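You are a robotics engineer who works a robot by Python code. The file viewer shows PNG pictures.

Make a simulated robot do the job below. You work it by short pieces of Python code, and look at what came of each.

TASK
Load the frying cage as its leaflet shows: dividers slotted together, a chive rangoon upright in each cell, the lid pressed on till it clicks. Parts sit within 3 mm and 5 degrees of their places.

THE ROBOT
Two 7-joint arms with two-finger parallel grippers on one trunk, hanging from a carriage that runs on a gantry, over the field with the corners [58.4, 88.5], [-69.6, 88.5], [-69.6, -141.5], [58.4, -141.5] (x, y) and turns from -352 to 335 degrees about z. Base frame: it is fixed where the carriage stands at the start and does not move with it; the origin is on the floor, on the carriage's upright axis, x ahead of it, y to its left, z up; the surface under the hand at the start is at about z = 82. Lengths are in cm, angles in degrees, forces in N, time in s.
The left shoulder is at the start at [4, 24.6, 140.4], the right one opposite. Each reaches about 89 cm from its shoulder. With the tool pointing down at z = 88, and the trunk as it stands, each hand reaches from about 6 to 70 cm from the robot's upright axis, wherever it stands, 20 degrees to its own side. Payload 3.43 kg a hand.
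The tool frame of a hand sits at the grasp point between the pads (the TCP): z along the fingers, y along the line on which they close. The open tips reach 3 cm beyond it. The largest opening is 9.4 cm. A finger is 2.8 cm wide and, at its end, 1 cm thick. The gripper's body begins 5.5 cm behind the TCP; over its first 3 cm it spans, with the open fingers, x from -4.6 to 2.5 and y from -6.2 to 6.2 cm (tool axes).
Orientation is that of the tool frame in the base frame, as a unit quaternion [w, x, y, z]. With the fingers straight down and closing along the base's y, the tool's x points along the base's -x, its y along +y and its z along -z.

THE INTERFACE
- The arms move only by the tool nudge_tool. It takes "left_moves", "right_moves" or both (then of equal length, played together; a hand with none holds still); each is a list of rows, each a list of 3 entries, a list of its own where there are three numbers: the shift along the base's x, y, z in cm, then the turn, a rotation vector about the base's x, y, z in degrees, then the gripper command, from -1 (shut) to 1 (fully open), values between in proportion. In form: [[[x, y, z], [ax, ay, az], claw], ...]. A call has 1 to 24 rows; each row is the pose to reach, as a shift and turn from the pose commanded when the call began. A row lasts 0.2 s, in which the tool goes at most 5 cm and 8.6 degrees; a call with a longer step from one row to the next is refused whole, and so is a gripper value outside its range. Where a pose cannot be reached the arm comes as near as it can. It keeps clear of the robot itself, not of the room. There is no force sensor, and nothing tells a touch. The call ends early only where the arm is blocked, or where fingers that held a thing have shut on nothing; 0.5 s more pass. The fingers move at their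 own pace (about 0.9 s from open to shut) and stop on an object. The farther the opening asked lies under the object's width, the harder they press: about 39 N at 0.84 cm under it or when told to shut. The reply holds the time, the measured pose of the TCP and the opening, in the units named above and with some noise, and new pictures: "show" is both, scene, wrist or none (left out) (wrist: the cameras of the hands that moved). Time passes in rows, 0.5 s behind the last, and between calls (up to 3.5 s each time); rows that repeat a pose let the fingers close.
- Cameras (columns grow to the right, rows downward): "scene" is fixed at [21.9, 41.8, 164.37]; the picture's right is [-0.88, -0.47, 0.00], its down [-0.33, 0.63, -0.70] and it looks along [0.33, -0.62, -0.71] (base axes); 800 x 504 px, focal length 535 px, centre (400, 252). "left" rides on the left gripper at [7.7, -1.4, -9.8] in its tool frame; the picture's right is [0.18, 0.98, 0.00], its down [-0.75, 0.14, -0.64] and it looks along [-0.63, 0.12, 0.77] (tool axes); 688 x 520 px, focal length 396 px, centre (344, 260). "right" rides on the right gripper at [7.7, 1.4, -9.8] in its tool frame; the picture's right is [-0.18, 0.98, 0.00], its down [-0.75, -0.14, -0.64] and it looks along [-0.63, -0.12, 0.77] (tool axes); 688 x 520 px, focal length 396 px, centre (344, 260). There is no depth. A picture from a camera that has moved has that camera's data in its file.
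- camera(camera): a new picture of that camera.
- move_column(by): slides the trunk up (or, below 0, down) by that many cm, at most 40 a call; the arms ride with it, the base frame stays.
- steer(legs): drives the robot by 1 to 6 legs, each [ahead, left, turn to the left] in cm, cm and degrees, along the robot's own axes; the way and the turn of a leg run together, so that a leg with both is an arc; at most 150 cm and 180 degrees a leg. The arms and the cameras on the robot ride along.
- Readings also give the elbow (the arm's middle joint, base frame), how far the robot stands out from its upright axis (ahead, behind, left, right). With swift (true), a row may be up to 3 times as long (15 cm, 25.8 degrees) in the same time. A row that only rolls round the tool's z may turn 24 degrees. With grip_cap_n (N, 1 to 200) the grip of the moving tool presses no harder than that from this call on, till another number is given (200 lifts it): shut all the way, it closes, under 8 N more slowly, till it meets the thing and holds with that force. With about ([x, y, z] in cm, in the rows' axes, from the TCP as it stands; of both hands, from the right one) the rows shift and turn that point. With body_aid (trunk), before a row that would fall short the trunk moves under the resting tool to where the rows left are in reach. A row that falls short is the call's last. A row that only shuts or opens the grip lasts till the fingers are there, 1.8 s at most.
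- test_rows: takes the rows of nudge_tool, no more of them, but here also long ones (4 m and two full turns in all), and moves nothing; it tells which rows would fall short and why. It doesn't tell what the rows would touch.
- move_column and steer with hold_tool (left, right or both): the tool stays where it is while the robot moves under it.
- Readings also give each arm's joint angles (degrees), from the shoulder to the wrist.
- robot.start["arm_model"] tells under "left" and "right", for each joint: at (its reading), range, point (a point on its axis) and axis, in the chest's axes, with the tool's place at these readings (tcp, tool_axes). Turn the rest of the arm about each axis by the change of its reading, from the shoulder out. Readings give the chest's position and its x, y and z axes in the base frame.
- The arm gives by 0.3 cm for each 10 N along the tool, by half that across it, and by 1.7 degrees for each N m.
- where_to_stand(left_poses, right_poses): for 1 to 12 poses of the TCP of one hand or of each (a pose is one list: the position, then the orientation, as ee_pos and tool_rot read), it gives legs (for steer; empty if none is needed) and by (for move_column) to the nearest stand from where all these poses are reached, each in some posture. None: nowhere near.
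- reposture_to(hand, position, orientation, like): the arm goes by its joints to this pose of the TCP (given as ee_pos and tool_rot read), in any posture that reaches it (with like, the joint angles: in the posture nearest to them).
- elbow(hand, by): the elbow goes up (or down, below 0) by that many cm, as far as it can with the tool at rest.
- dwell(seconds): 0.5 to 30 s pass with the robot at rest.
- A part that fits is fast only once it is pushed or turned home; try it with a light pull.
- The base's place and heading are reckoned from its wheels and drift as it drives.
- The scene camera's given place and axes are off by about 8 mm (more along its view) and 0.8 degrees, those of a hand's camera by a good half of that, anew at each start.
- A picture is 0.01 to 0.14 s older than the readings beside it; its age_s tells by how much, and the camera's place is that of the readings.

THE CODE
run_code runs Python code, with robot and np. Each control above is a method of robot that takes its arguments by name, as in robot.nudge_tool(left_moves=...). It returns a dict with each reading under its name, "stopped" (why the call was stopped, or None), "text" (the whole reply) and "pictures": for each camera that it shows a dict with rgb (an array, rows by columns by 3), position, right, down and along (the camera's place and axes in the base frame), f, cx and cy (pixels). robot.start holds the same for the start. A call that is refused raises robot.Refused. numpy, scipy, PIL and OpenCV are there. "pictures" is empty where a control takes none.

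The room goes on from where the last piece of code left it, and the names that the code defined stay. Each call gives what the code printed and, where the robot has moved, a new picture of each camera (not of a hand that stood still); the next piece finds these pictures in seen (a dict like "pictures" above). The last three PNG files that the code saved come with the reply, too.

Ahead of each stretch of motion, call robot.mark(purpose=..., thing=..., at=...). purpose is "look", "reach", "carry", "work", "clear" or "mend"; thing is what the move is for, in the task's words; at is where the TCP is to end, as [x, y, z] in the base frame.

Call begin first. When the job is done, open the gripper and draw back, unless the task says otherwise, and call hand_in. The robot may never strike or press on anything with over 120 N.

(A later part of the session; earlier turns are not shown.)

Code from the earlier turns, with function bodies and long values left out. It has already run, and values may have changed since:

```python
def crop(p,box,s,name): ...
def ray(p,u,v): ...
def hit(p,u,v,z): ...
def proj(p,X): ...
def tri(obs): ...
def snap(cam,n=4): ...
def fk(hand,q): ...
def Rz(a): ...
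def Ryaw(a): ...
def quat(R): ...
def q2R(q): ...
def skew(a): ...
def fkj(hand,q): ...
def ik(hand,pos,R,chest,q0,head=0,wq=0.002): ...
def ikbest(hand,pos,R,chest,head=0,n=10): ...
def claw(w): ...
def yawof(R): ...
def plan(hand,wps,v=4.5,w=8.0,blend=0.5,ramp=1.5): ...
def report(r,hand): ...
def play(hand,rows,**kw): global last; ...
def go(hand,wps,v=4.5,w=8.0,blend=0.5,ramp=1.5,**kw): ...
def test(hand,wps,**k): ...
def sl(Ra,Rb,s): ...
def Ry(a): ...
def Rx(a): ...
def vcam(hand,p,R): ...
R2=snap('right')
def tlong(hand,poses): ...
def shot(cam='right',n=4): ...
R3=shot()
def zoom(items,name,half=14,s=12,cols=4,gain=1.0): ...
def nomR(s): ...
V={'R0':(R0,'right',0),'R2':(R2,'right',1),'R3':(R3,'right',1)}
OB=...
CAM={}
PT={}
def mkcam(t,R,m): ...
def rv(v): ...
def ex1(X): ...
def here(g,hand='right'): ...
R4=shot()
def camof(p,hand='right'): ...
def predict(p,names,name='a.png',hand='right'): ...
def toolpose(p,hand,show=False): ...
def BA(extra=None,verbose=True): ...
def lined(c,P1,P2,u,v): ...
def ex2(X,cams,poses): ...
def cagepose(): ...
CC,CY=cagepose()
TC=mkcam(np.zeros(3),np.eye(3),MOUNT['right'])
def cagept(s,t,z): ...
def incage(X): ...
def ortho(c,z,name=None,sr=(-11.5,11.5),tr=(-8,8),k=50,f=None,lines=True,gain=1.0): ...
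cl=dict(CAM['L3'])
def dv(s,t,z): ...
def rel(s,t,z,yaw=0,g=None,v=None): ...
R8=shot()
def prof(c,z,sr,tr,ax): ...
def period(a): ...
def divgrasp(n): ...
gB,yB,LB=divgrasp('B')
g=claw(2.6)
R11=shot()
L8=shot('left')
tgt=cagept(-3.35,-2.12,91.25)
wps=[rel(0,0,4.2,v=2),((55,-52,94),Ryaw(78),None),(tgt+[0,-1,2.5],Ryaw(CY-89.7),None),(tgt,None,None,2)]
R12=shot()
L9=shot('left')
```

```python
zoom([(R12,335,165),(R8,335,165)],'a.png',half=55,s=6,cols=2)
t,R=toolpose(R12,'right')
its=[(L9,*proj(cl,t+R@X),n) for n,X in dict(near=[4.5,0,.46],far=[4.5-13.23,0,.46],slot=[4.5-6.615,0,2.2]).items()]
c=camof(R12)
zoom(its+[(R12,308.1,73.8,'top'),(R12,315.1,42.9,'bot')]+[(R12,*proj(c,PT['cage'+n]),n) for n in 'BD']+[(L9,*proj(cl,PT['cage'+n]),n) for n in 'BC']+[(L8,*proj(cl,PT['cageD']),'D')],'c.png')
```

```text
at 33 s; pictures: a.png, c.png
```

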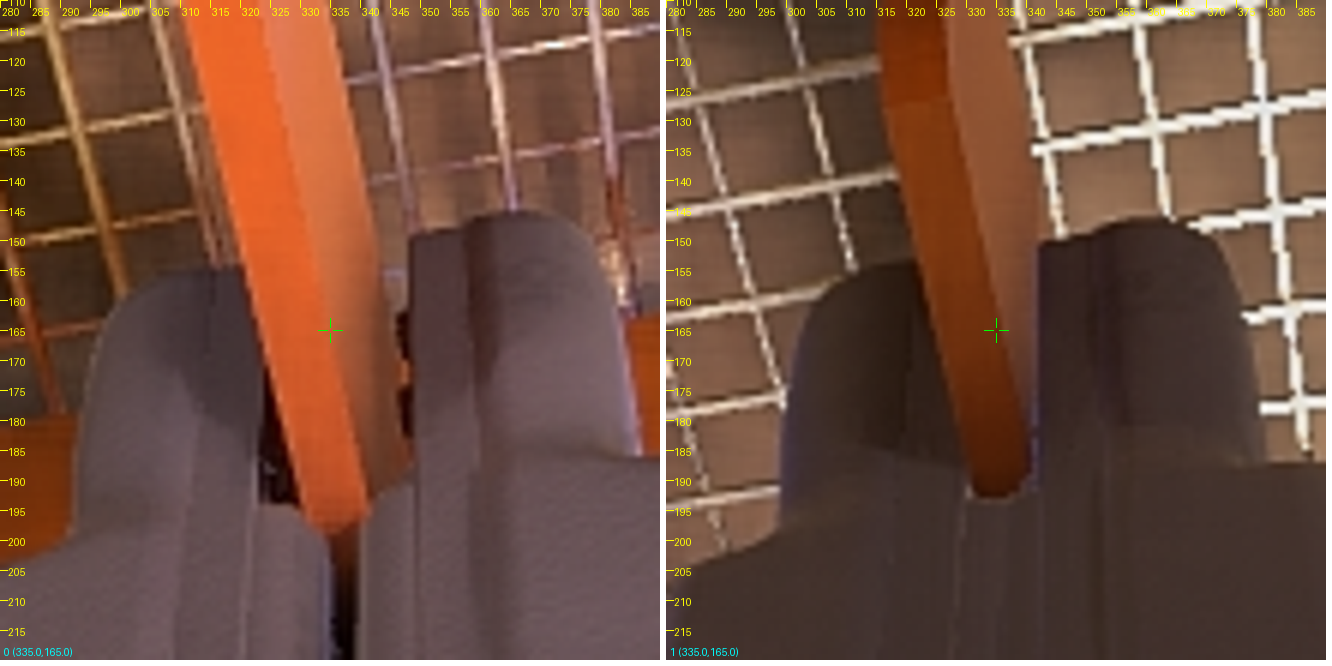

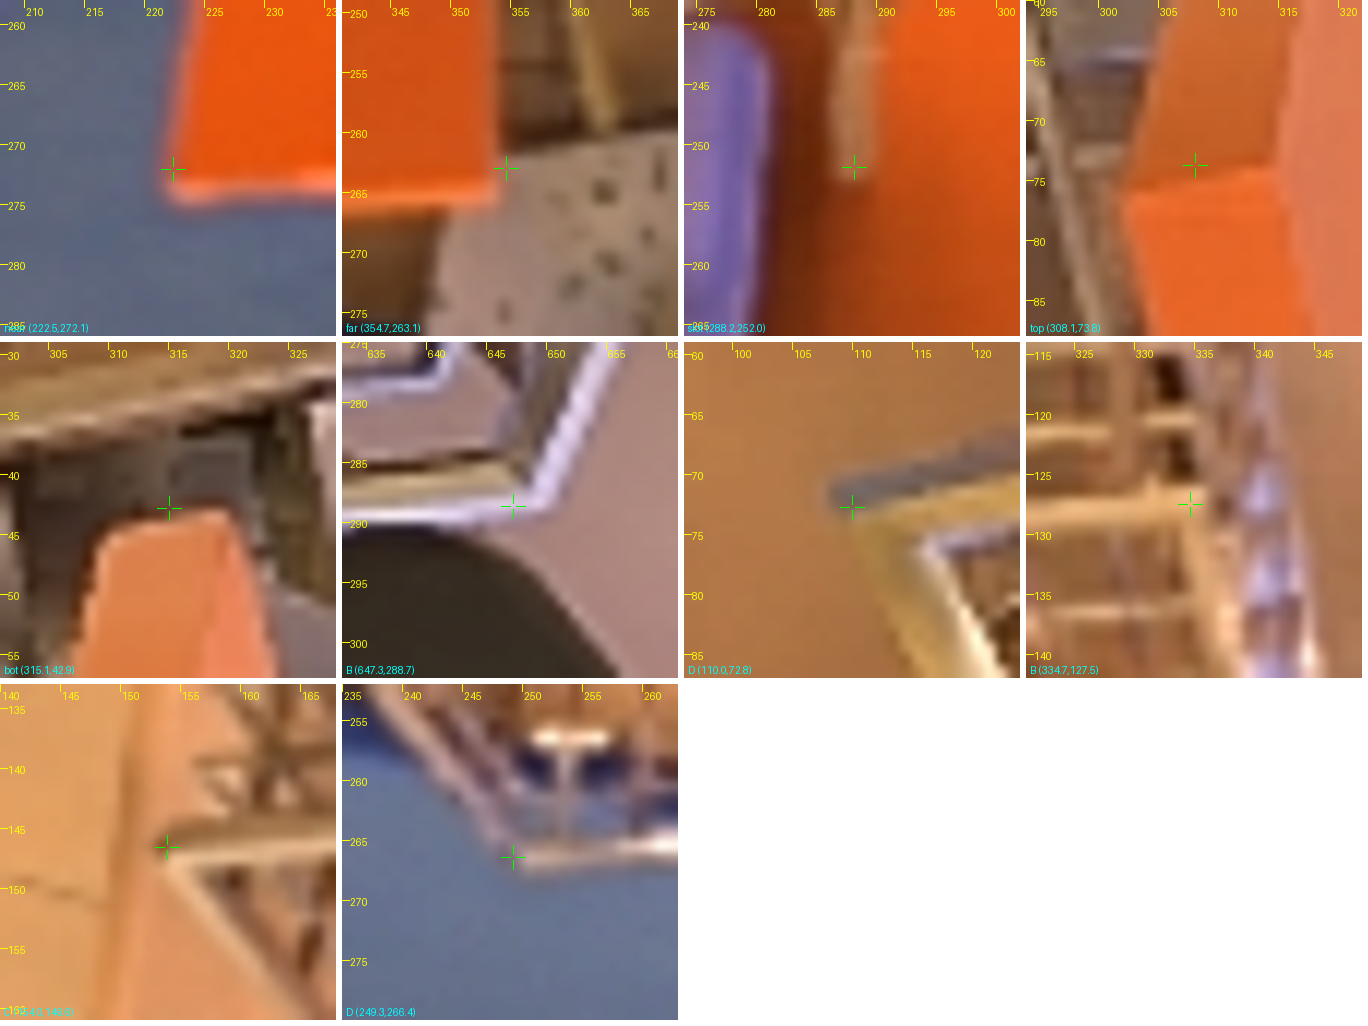

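```python
robot.mark(purpose='work',thing='first cross divider',at=cagept(-3.35,-2.12,86.9).tolist())
r=go('right',[rel(-.06,-.06,-.25,-.3,v=.3),rel(-.06,-.06,-1.3,-.3,v=.45)],blend=.2)
R13=shot();L10=shot('left');print(incage(toolpose(R13,'right',True)[0]))
crop(L10,(190,170,390,310),6,'a.png')
ortho(camof(R13),86.55,'b.png')
zoom([(R13,308.3,75.3,'top'),(R13,314.3,44,'bot')],'c.png')
```

```text
t 34.5 stop None pos [47.95, -12.27, 89.87] cmd [ 47.84 -12.38  89.95] yaw 35.89 roterr [-0.07 -0.14  0.05] grip 0.61 
  q [62.6, 46.3, -103.8, 112.0, -64.5, -29.8, 148.2] elbow [56.72, -36.77, 127.81] chest [9.21, -11.91, 140.34]
read [ 47.95 -12.27  89.87] 35.89 cam [ 47.89 -12.29  89.84] 35.91 [-0.07  0.06  0.02]
[-3.38 -2.06 89.86]
at 35 s; pictures: scene, right, a.png, b.png, c.png
```

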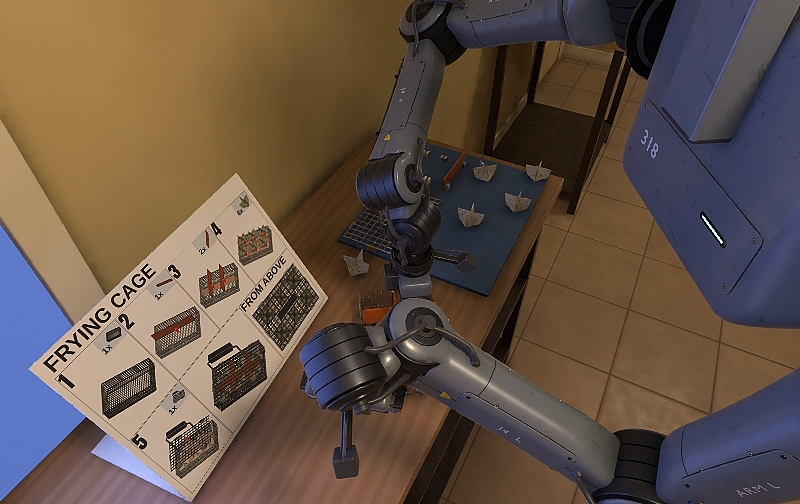

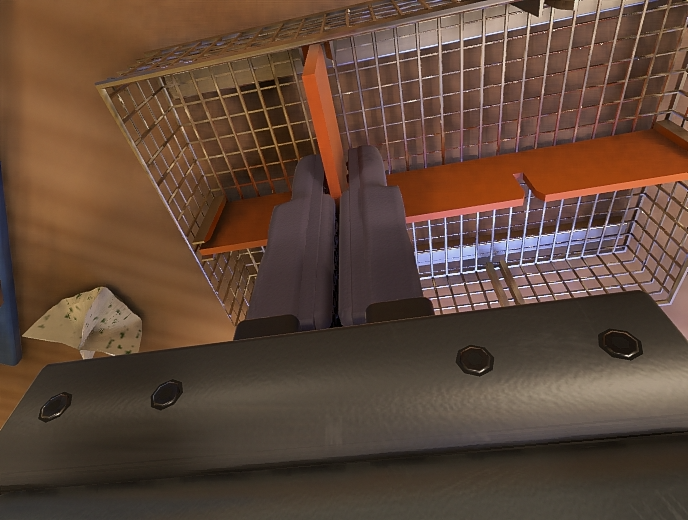

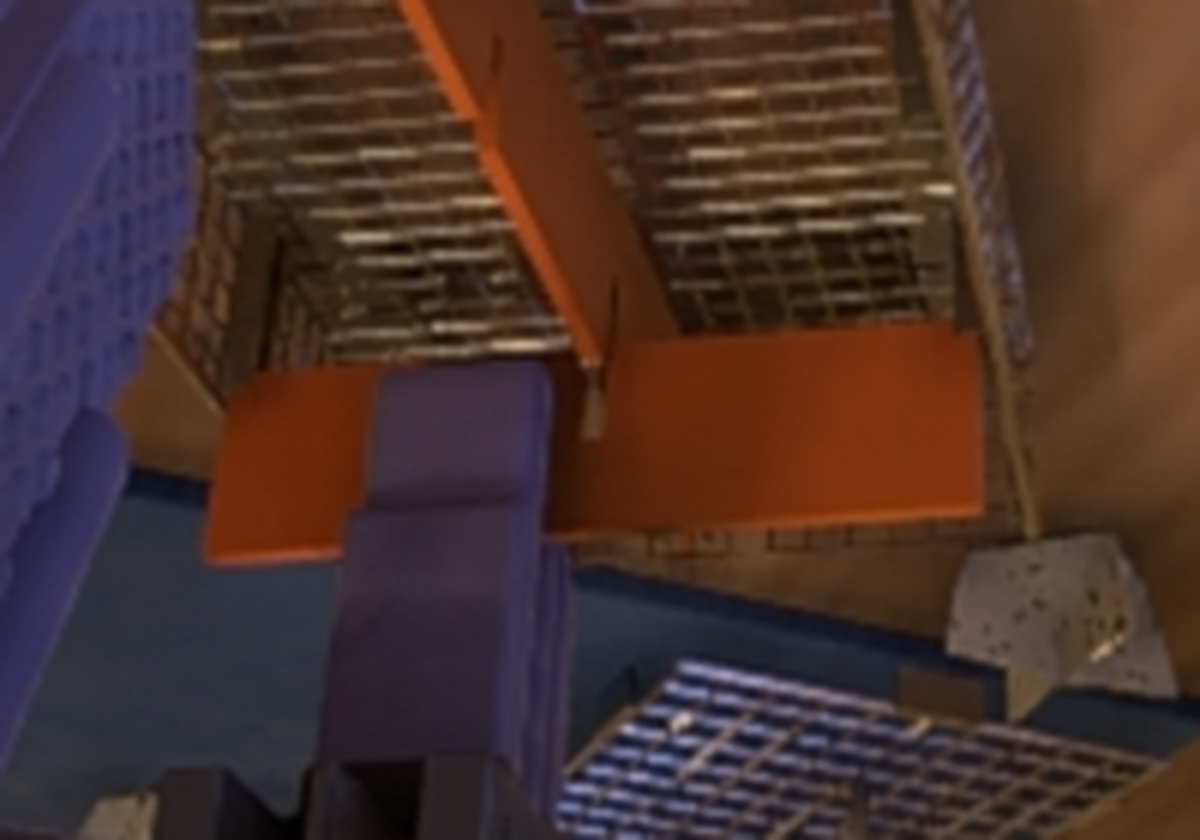

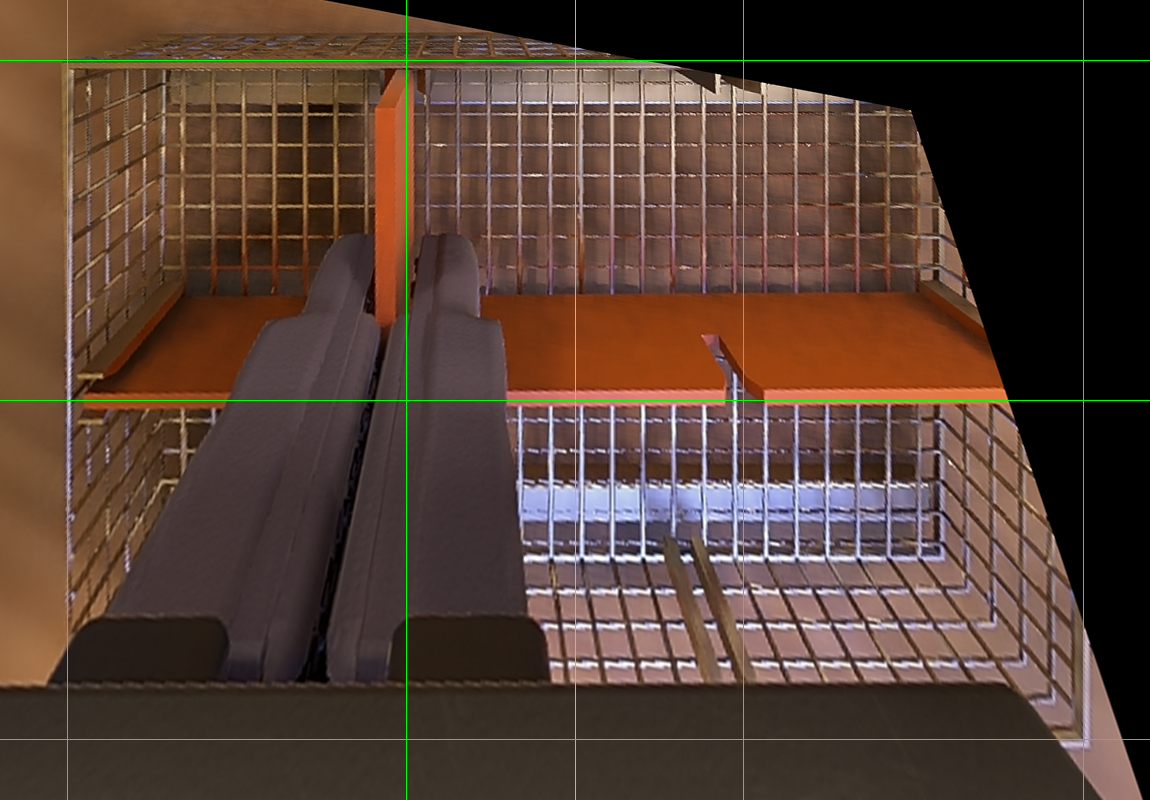

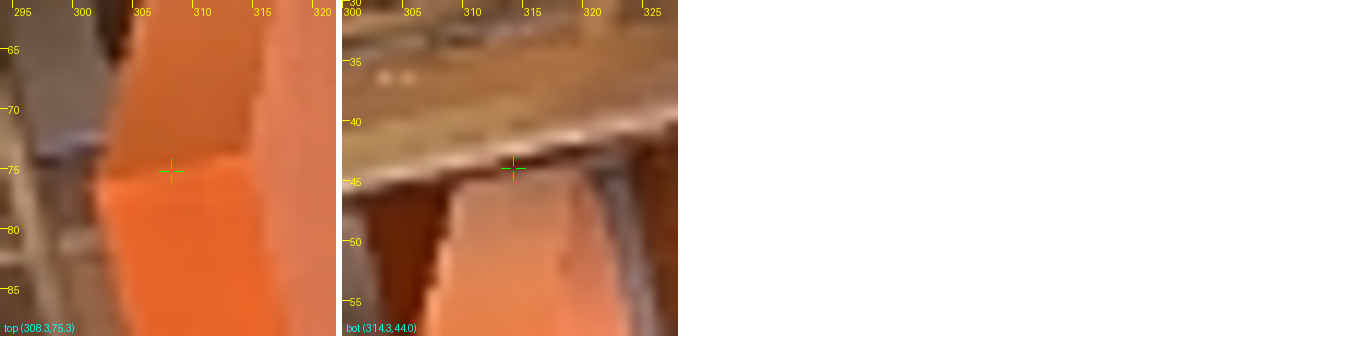

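```python
r=go('right',[rel(0,0,-3.45,v=.8)])
R14=shot();L11=shot('left');print(incage(toolpose(R14,'right',True)[0]))
crop(L11,(190,150,390,290),6,'a.png')
zoom([(R14,308.3,75.3,'top'),(R14,314.3,44,'bot')],'c.png')
```

```text
t 35.9 stop None pos [47.92, -12.17, 86.75] cmd [ 47.84 -12.38  86.5 ] yaw 35.89 roterr [-0.07 -0.14  0.05] grip 0.61 
  q [59.3, 44.7, -104.4, 107.1, -60.0, -30.9, 143.8] elbow [56.54, -36.95, 126.28] chest [9.23, -11.95, 140.38]
read [ 47.92 -12.17  86.75] 35.89 cam [ 47.94 -12.18  86.87] 35.97 [-0.08 -0.04  0.08]
[-3.31 -1.99 86.81]
at 36 s; pictures: scene, right, a.png, c.png
```

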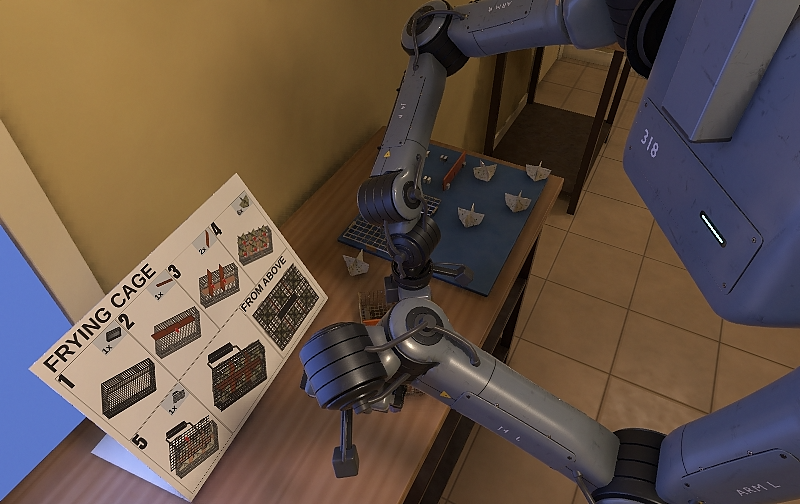

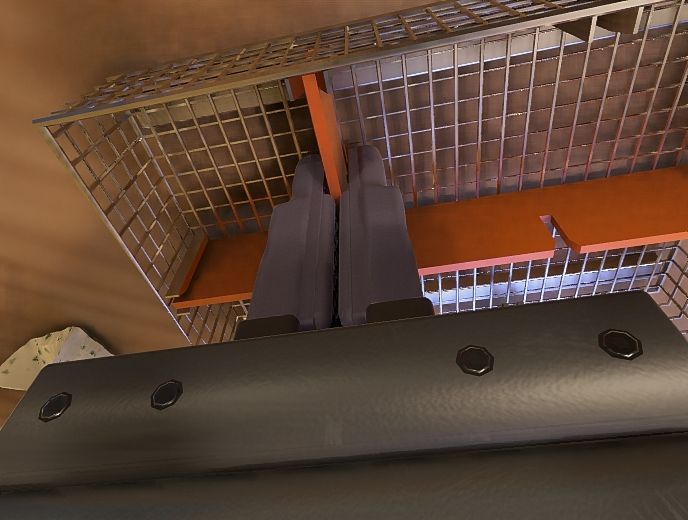

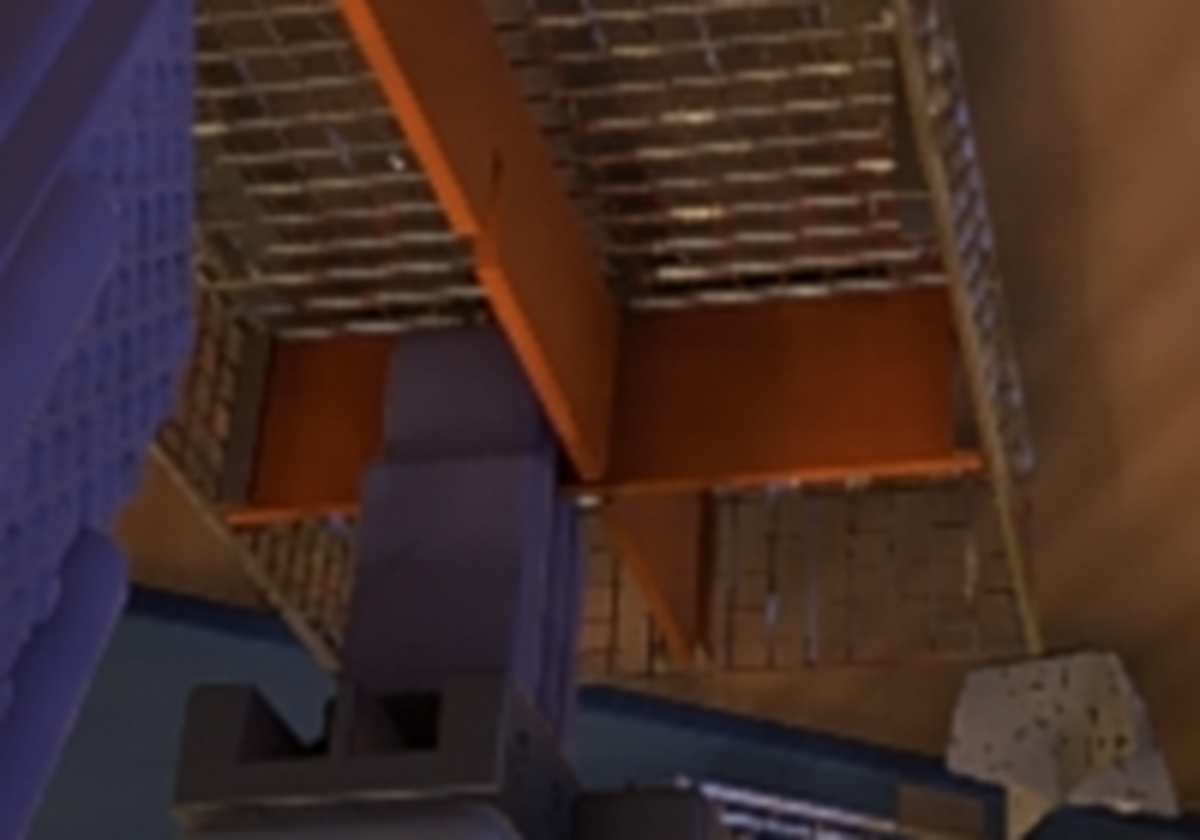

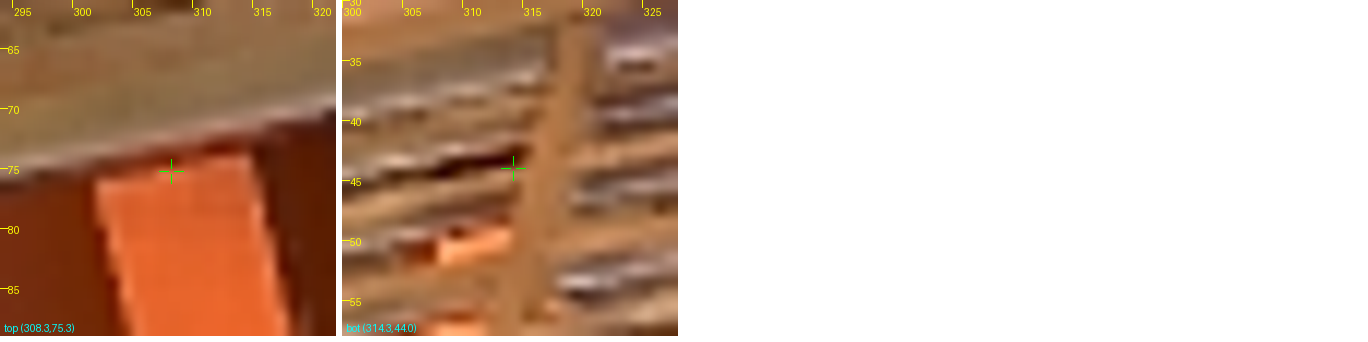

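```python
gA,yA,LA=divgrasp('A');gA[2]=87.35;print(gA,yA,LA)
robot.mark(purpose='clear',thing='first cross divider',at=cagept(-3.35,-2.1,92).tolist())
r=play('right',[[[0,0,.35],[0,0,0],-1],[[0,0,.35],[0,0,0],g]])
robot.mark(purpose='reach',thing='second cross divider',at=gA.tolist())
wps=[rel(0,0,5.5,v=3),((54,-43,95),Ryaw(72),None),(gA+[0,0,6],Ryaw(yA),None,3.5),(gA,None,None,2)]
test('right',wps,blend=.6)
r=go('right',wps,blend=.6)
R15=shot();toolpose(R15,'right',True);L12=shot('left')
predict(R15,['An_top','An_bot','r4','r6b','r6'])
crop(L12,(140,70,400,290),5,'b.png')
```

```text
[ 59.51 -60.73  87.35] 90.77583234522638 13.217176543433888
t 36.8 stop None pos [47.92, -12.23, 86.67] cmd [ 47.84 -12.38  86.85] yaw 36.00 roterr [-0.22 -0.07  0.16] grip 2.62 
  q [59.2, 44.7, -104.4, 107.0, -60.0, -30.9, 143.6] elbow [56.74, -36.65, 126.33] chest [9.21, -11.91, 140.33]
19 every row is in reach
t 41.1 stop None pos [59.54, -60.77, 87.29] cmd [ 59.51 -60.73  87.35] yaw 90.49 roterr [ 0.08 -0.08 -0.29] grip 2.62 
  q [57.4, 92.3, -121.4, 80.9, -26.3, 9.5, 26.2] elbow [44.7, -59.06, 138.7] chest [9.23, -11.99, 140.52]
read [ 59.54 -60.77  87.29] 90.49 cam [ 59.55 -60.76  87.07] 90.69 [-0.04  0.13  0.2 ]
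at 41 s; pictures: scene, right, a.png, b.png
```

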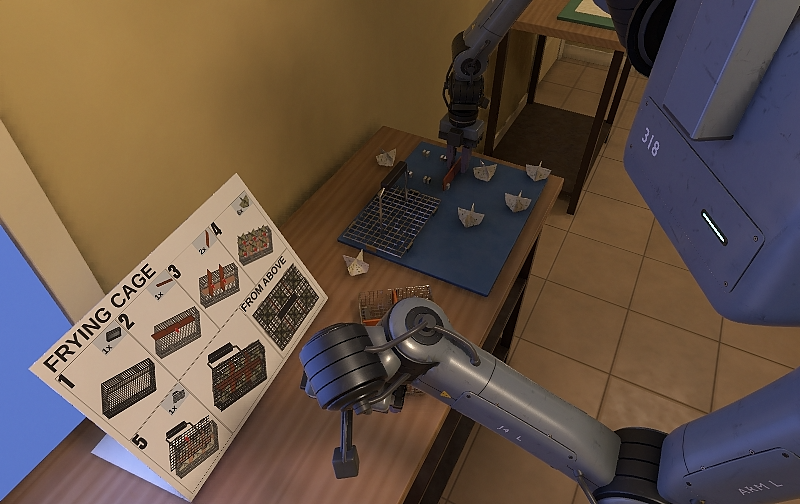

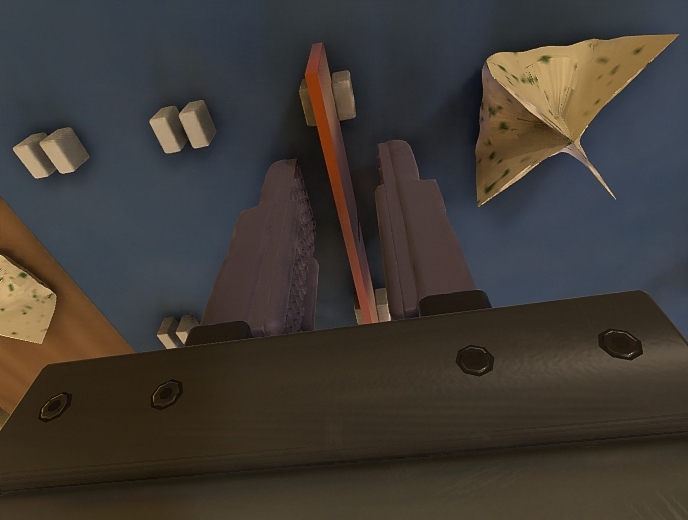

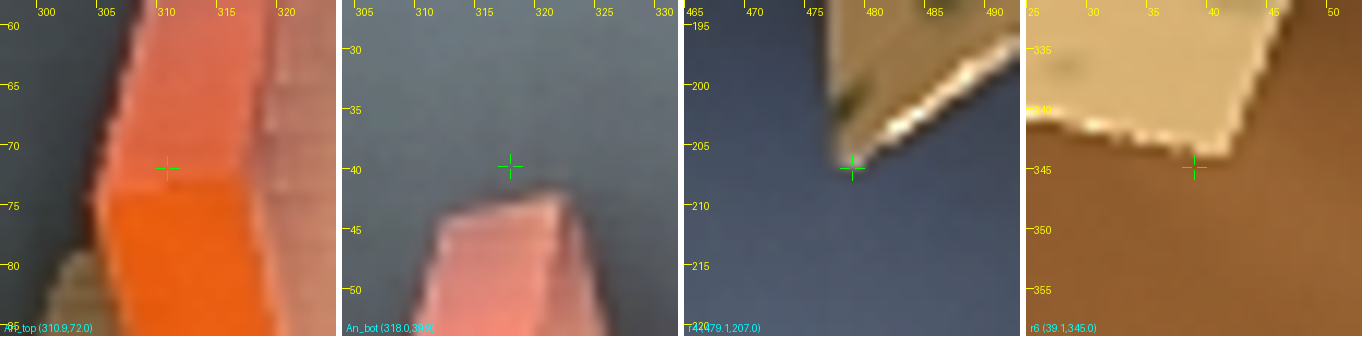

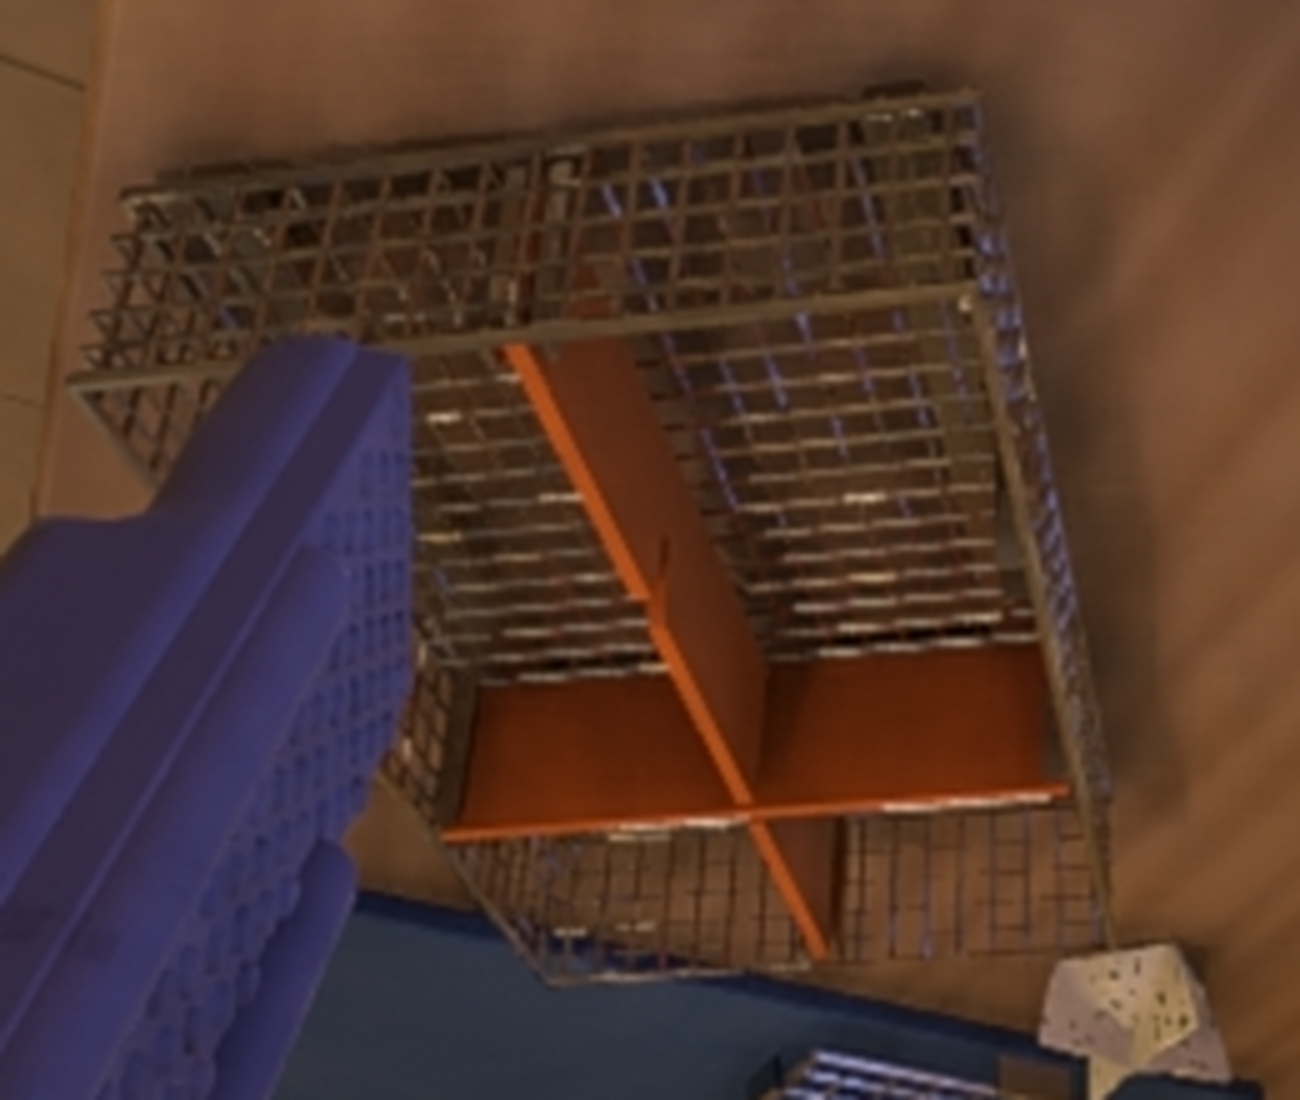

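```python
V['R15']=(R15,'right',1);OB['R15']=dict(An_top=(311,73.3),An_bot=(317.4,43),r4=(478.7,207.2),r6=(41.6,344))
r=play('right',[[[0,0,0],[0,0,0],-1]])
tgt=cagept(3.3,-2.2,91.5)
robot.mark(purpose='carry',thing='second cross divider',at=cagept(3.38,-2.15,87.15).tolist())
wps=[rel(0,0,4.2,v=2),((53.5,-52,94),Ryaw(80),None),(tgt+[0,-1,2.2],Ryaw(CY-90),None),(tgt,None,None,2)]
test('right',wps,blend=.6)
r=go('right',wps,blend=.6)
R16=shot();L13=shot('left');print(incage(toolpose(R16,'right',True)[0]))
crop(L13,(170,90,400,330),5,'a.png')
ortho(camof(R16),86.55,'b.png')
t,R=toolpose(R16,'right')
its=[(L13,*proj(cl,t+R@X),n) for n,X in dict(near=[4.46,0,.72],far=[4.46-13.22,0,.72],slot=[4.46-6.61,0,2.45]).items()]
zoom(its+[(R16,311,73.3,'top'),(R16,317.4,43,'bot')],'c.png')
```

```text
t 41.8 stop None pos [59.54, -60.76, 87.28] cmd [ 59.51 -60.73  87.35] yaw 90.49 roterr [ 0.08 -0.08 -0.29] grip 0.22 
  q [57.4, 92.3, -121.4, 80.9, -26.3, 9.5, 26.2] elbow [44.7, -59.06, 138.7] chest [9.23, -11.98, 140.52]
18 every row is in reach
t 45.8 stop None pos [43.89, -6.99, 91.54] cmd [43.89 -6.95 91.5 ] yaw 35.89 roterr [0.18 0.18 0.05] grip 0.2 
  q [64.9, 35.6, -104.3, 112.3, -69.8, -29.6, 160.7] elbow [57.16, -30.5, 127.14] chest [9.14, -11.94, 140.39]
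read [43.89 -6.99 91.54] 35.89 cam [43.9  -6.83 91.44] 36.01 [-0.02 -0.05  0.12]
[ 3.33 -2.18 91.49]
at 46 s; pictures: scene, right, a.png, b.png, c.png
```

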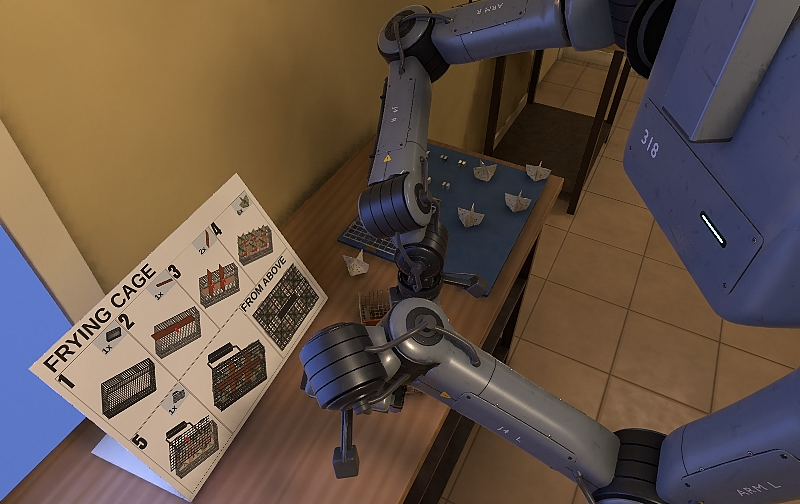

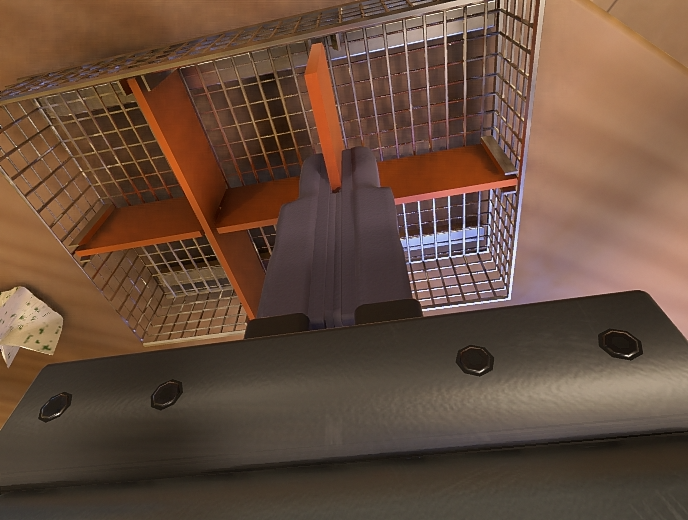

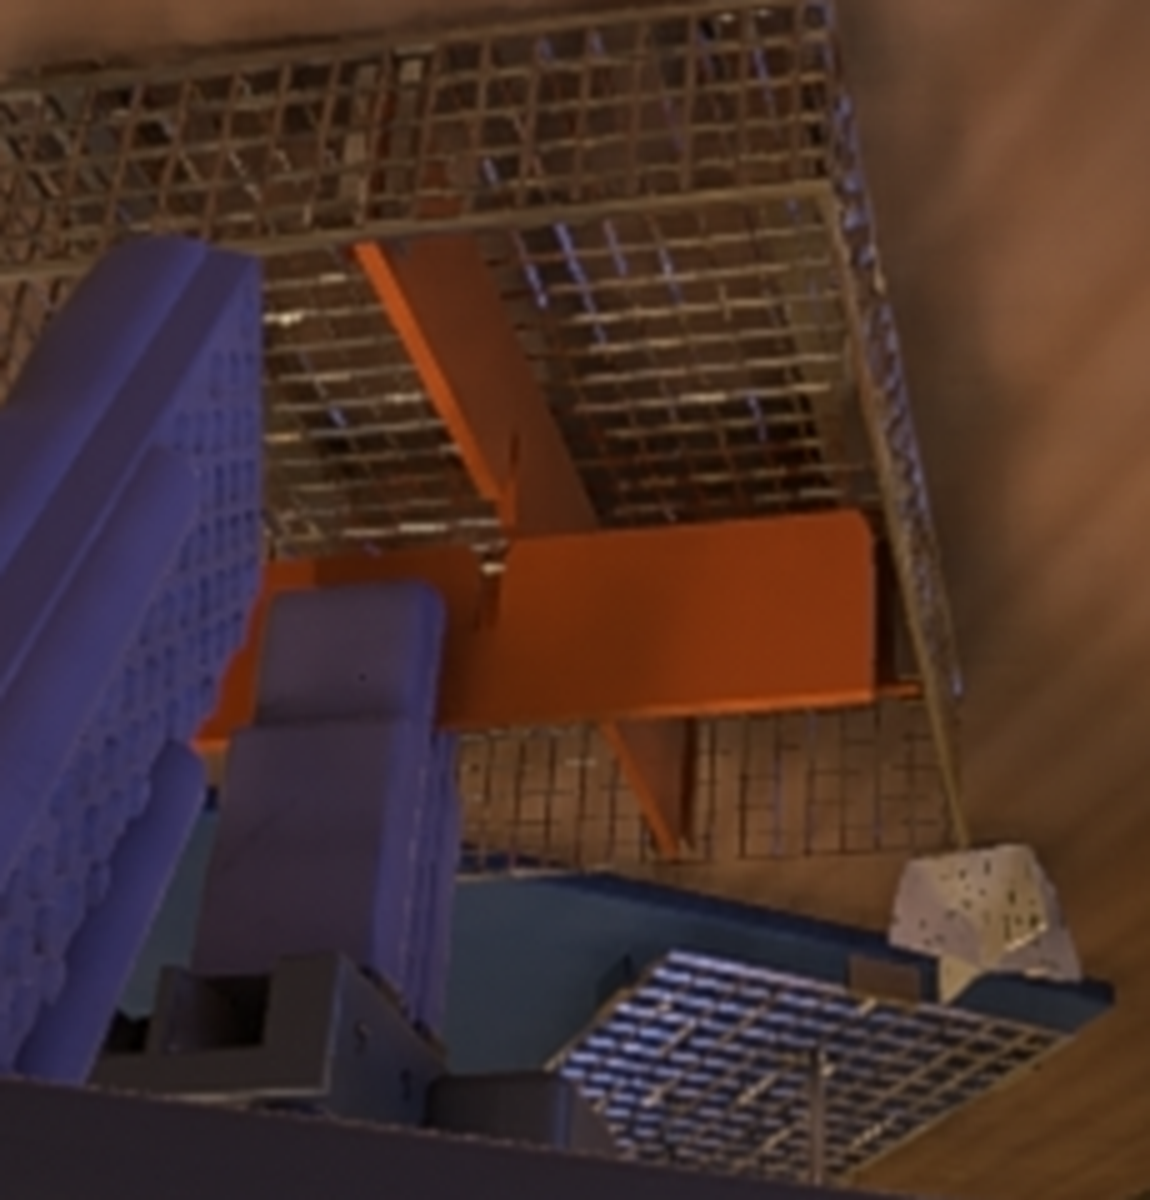

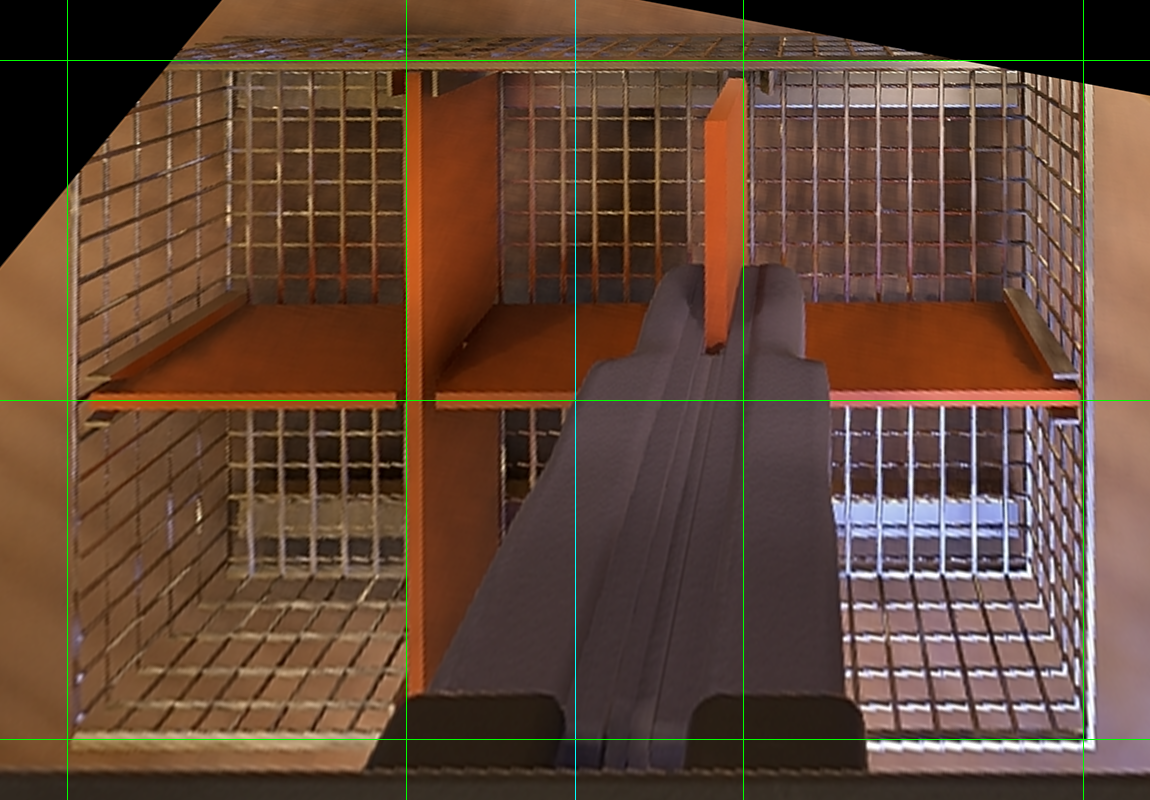

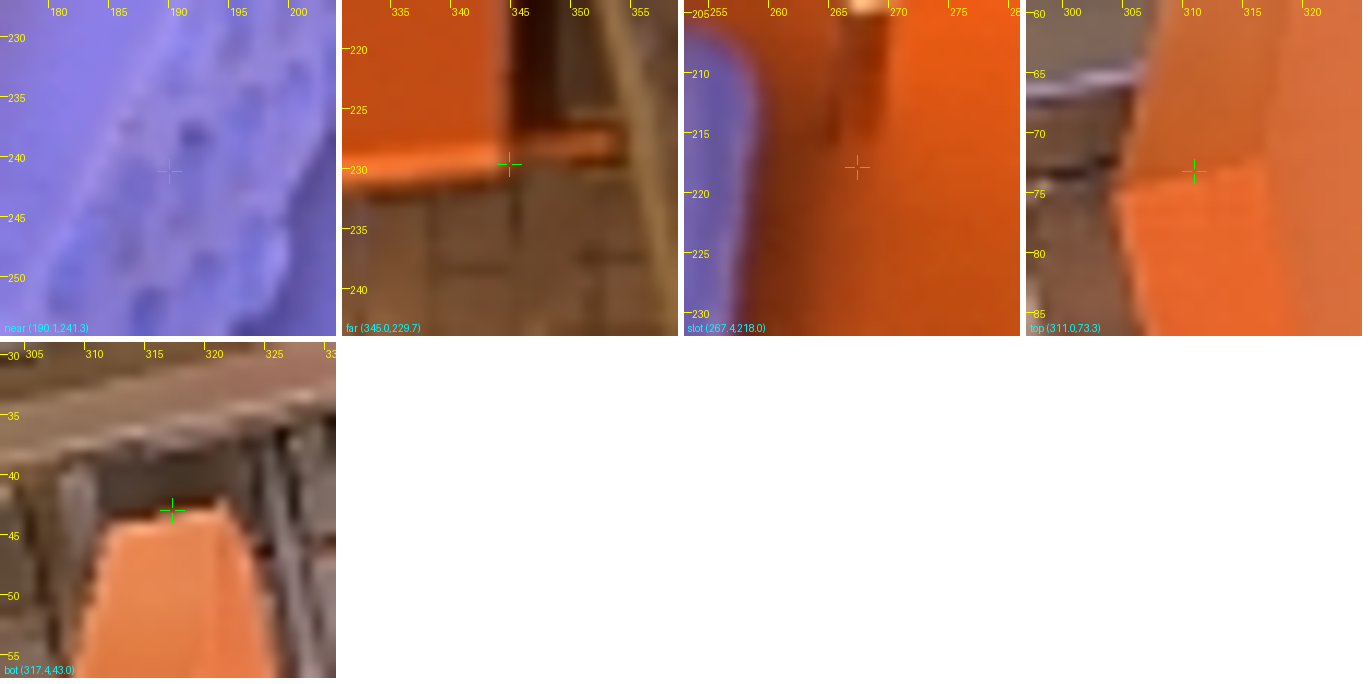

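```python
robot.mark(purpose='work',thing='second cross divider',at=cagept(3.4,-2.15,87.1).tolist())
r=go('right',[rel(.15,.02,-.35,0,v=.4),rel(.15,.02,-1.6,0,v=.5)],blend=.2)
R17=shot();L14=shot('left');print(incage(toolpose(R17,'right',True)[0]))
crop(L14,(180,130,380,270),6,'a.png')
zoom([(R17,310.5,73.5,'top'),(R17,317,43.5,'bot')],'c.png')
```

```text
t 47.0 stop None pos [43.74, -6.83, 89.91] cmd [43.82 -6.81 89.9 ] yaw 36.11 roterr [0.18 0.18 0.27] grip 0.2 
  q [63.3, 34.9, -104.8, 109.8, -67.7, -30.5, 158.5] elbow [56.99, -30.47, 126.33] chest [9.14, -11.95, 140.38]
read [43.74 -6.83 89.91] 36.11 cam [43.85 -6.74 89.8 ] 36.00 [-0.02  0.02 -0.11]
[ 3.49 -2.19 89.85]
at 47 s; pictures: scene, right, a.png, c.png
```

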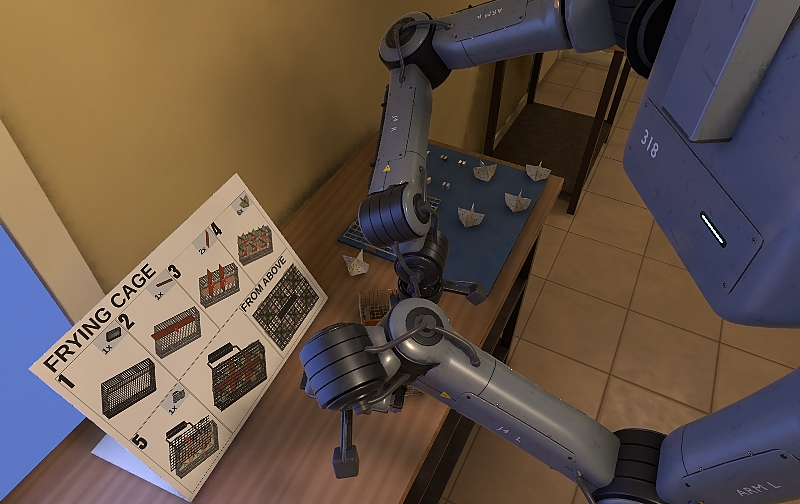

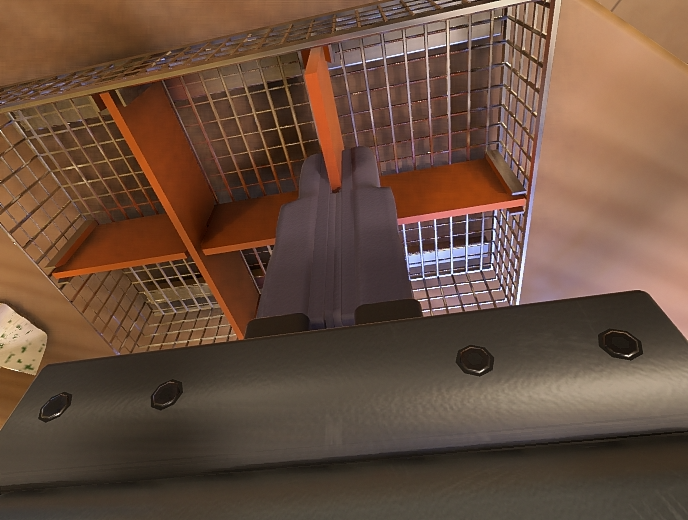

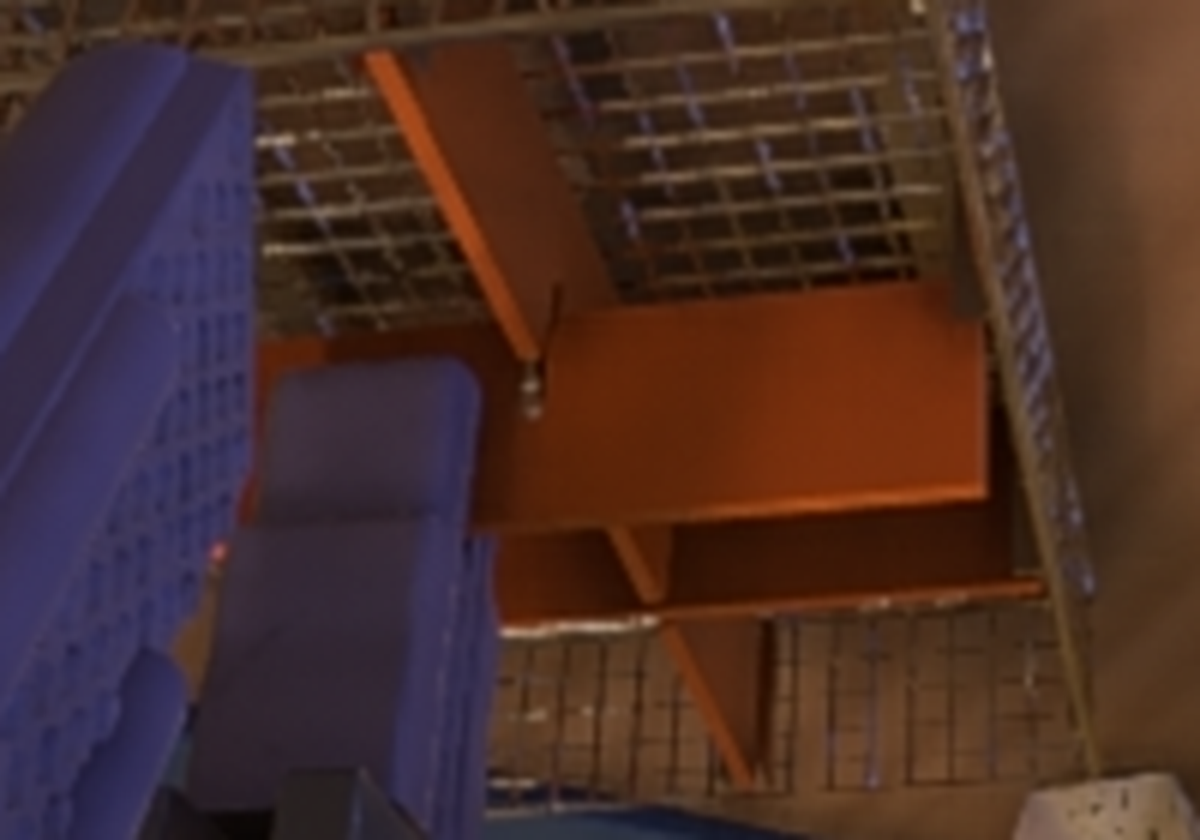

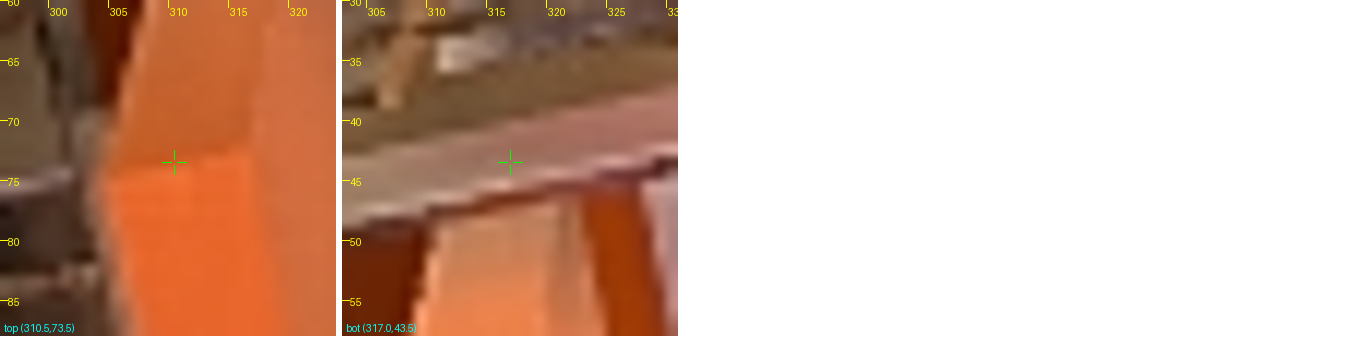

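```python
r=go('right',[rel(0,0,-3.25,v=.8)])
R18=shot();L15=shot('left');print(incage(toolpose(R18,'right',True)[0]))
crop(L15,(180,110,380,270),6,'a.png')
zoom([(R15,679,34.5,'r4b'),(R15,616,199,'r4c'),(R15,484,68,'r4d'),(R15,573,143,'r4m'),(R3,648,19.5,'r4b'),(R3,621.5,102,'r4c'),(R3,557,34,'r4d'),(R3,601,70,'r4m'),(R12,29,318,'r5a'),(R12,89.5,357,'r5b'),(R12,140,345,'r5c'),(R2,391,96,'r5a'),(R2,410,132.5,'r5b'),(R2,447,118,'r5c'),(R16,53,355,'r5c'),(R16,8,367,'r5b')],'b.png')
zoom([(R15,578,120),(R4,137,240),(R12,88,312),(R11,72,298)],'c.png',half=110,s=3,cols=2)
```

```text
t 48.4 stop None pos [43.87, -6.78, 87.3] cmd [43.82 -6.81 86.65] yaw 36.11 roterr [0.18 0.18 0.27] grip 0.2 
  q [60.5, 34.0, -105.5, 105.6, -64.0, -31.8, 154.3] elbow [56.52, -30.27, 124.77] chest [9.18, -11.98, 140.43]
read [43.87 -6.78 87.3 ] 36.11 cam [43.88 -6.77 87.34] 36.07 [-0.08 -0.09 -0.04]
[ 3.45 -2.12 87.32]
at 48 s; pictures: scene, right, a.png, b.png, c.png
```

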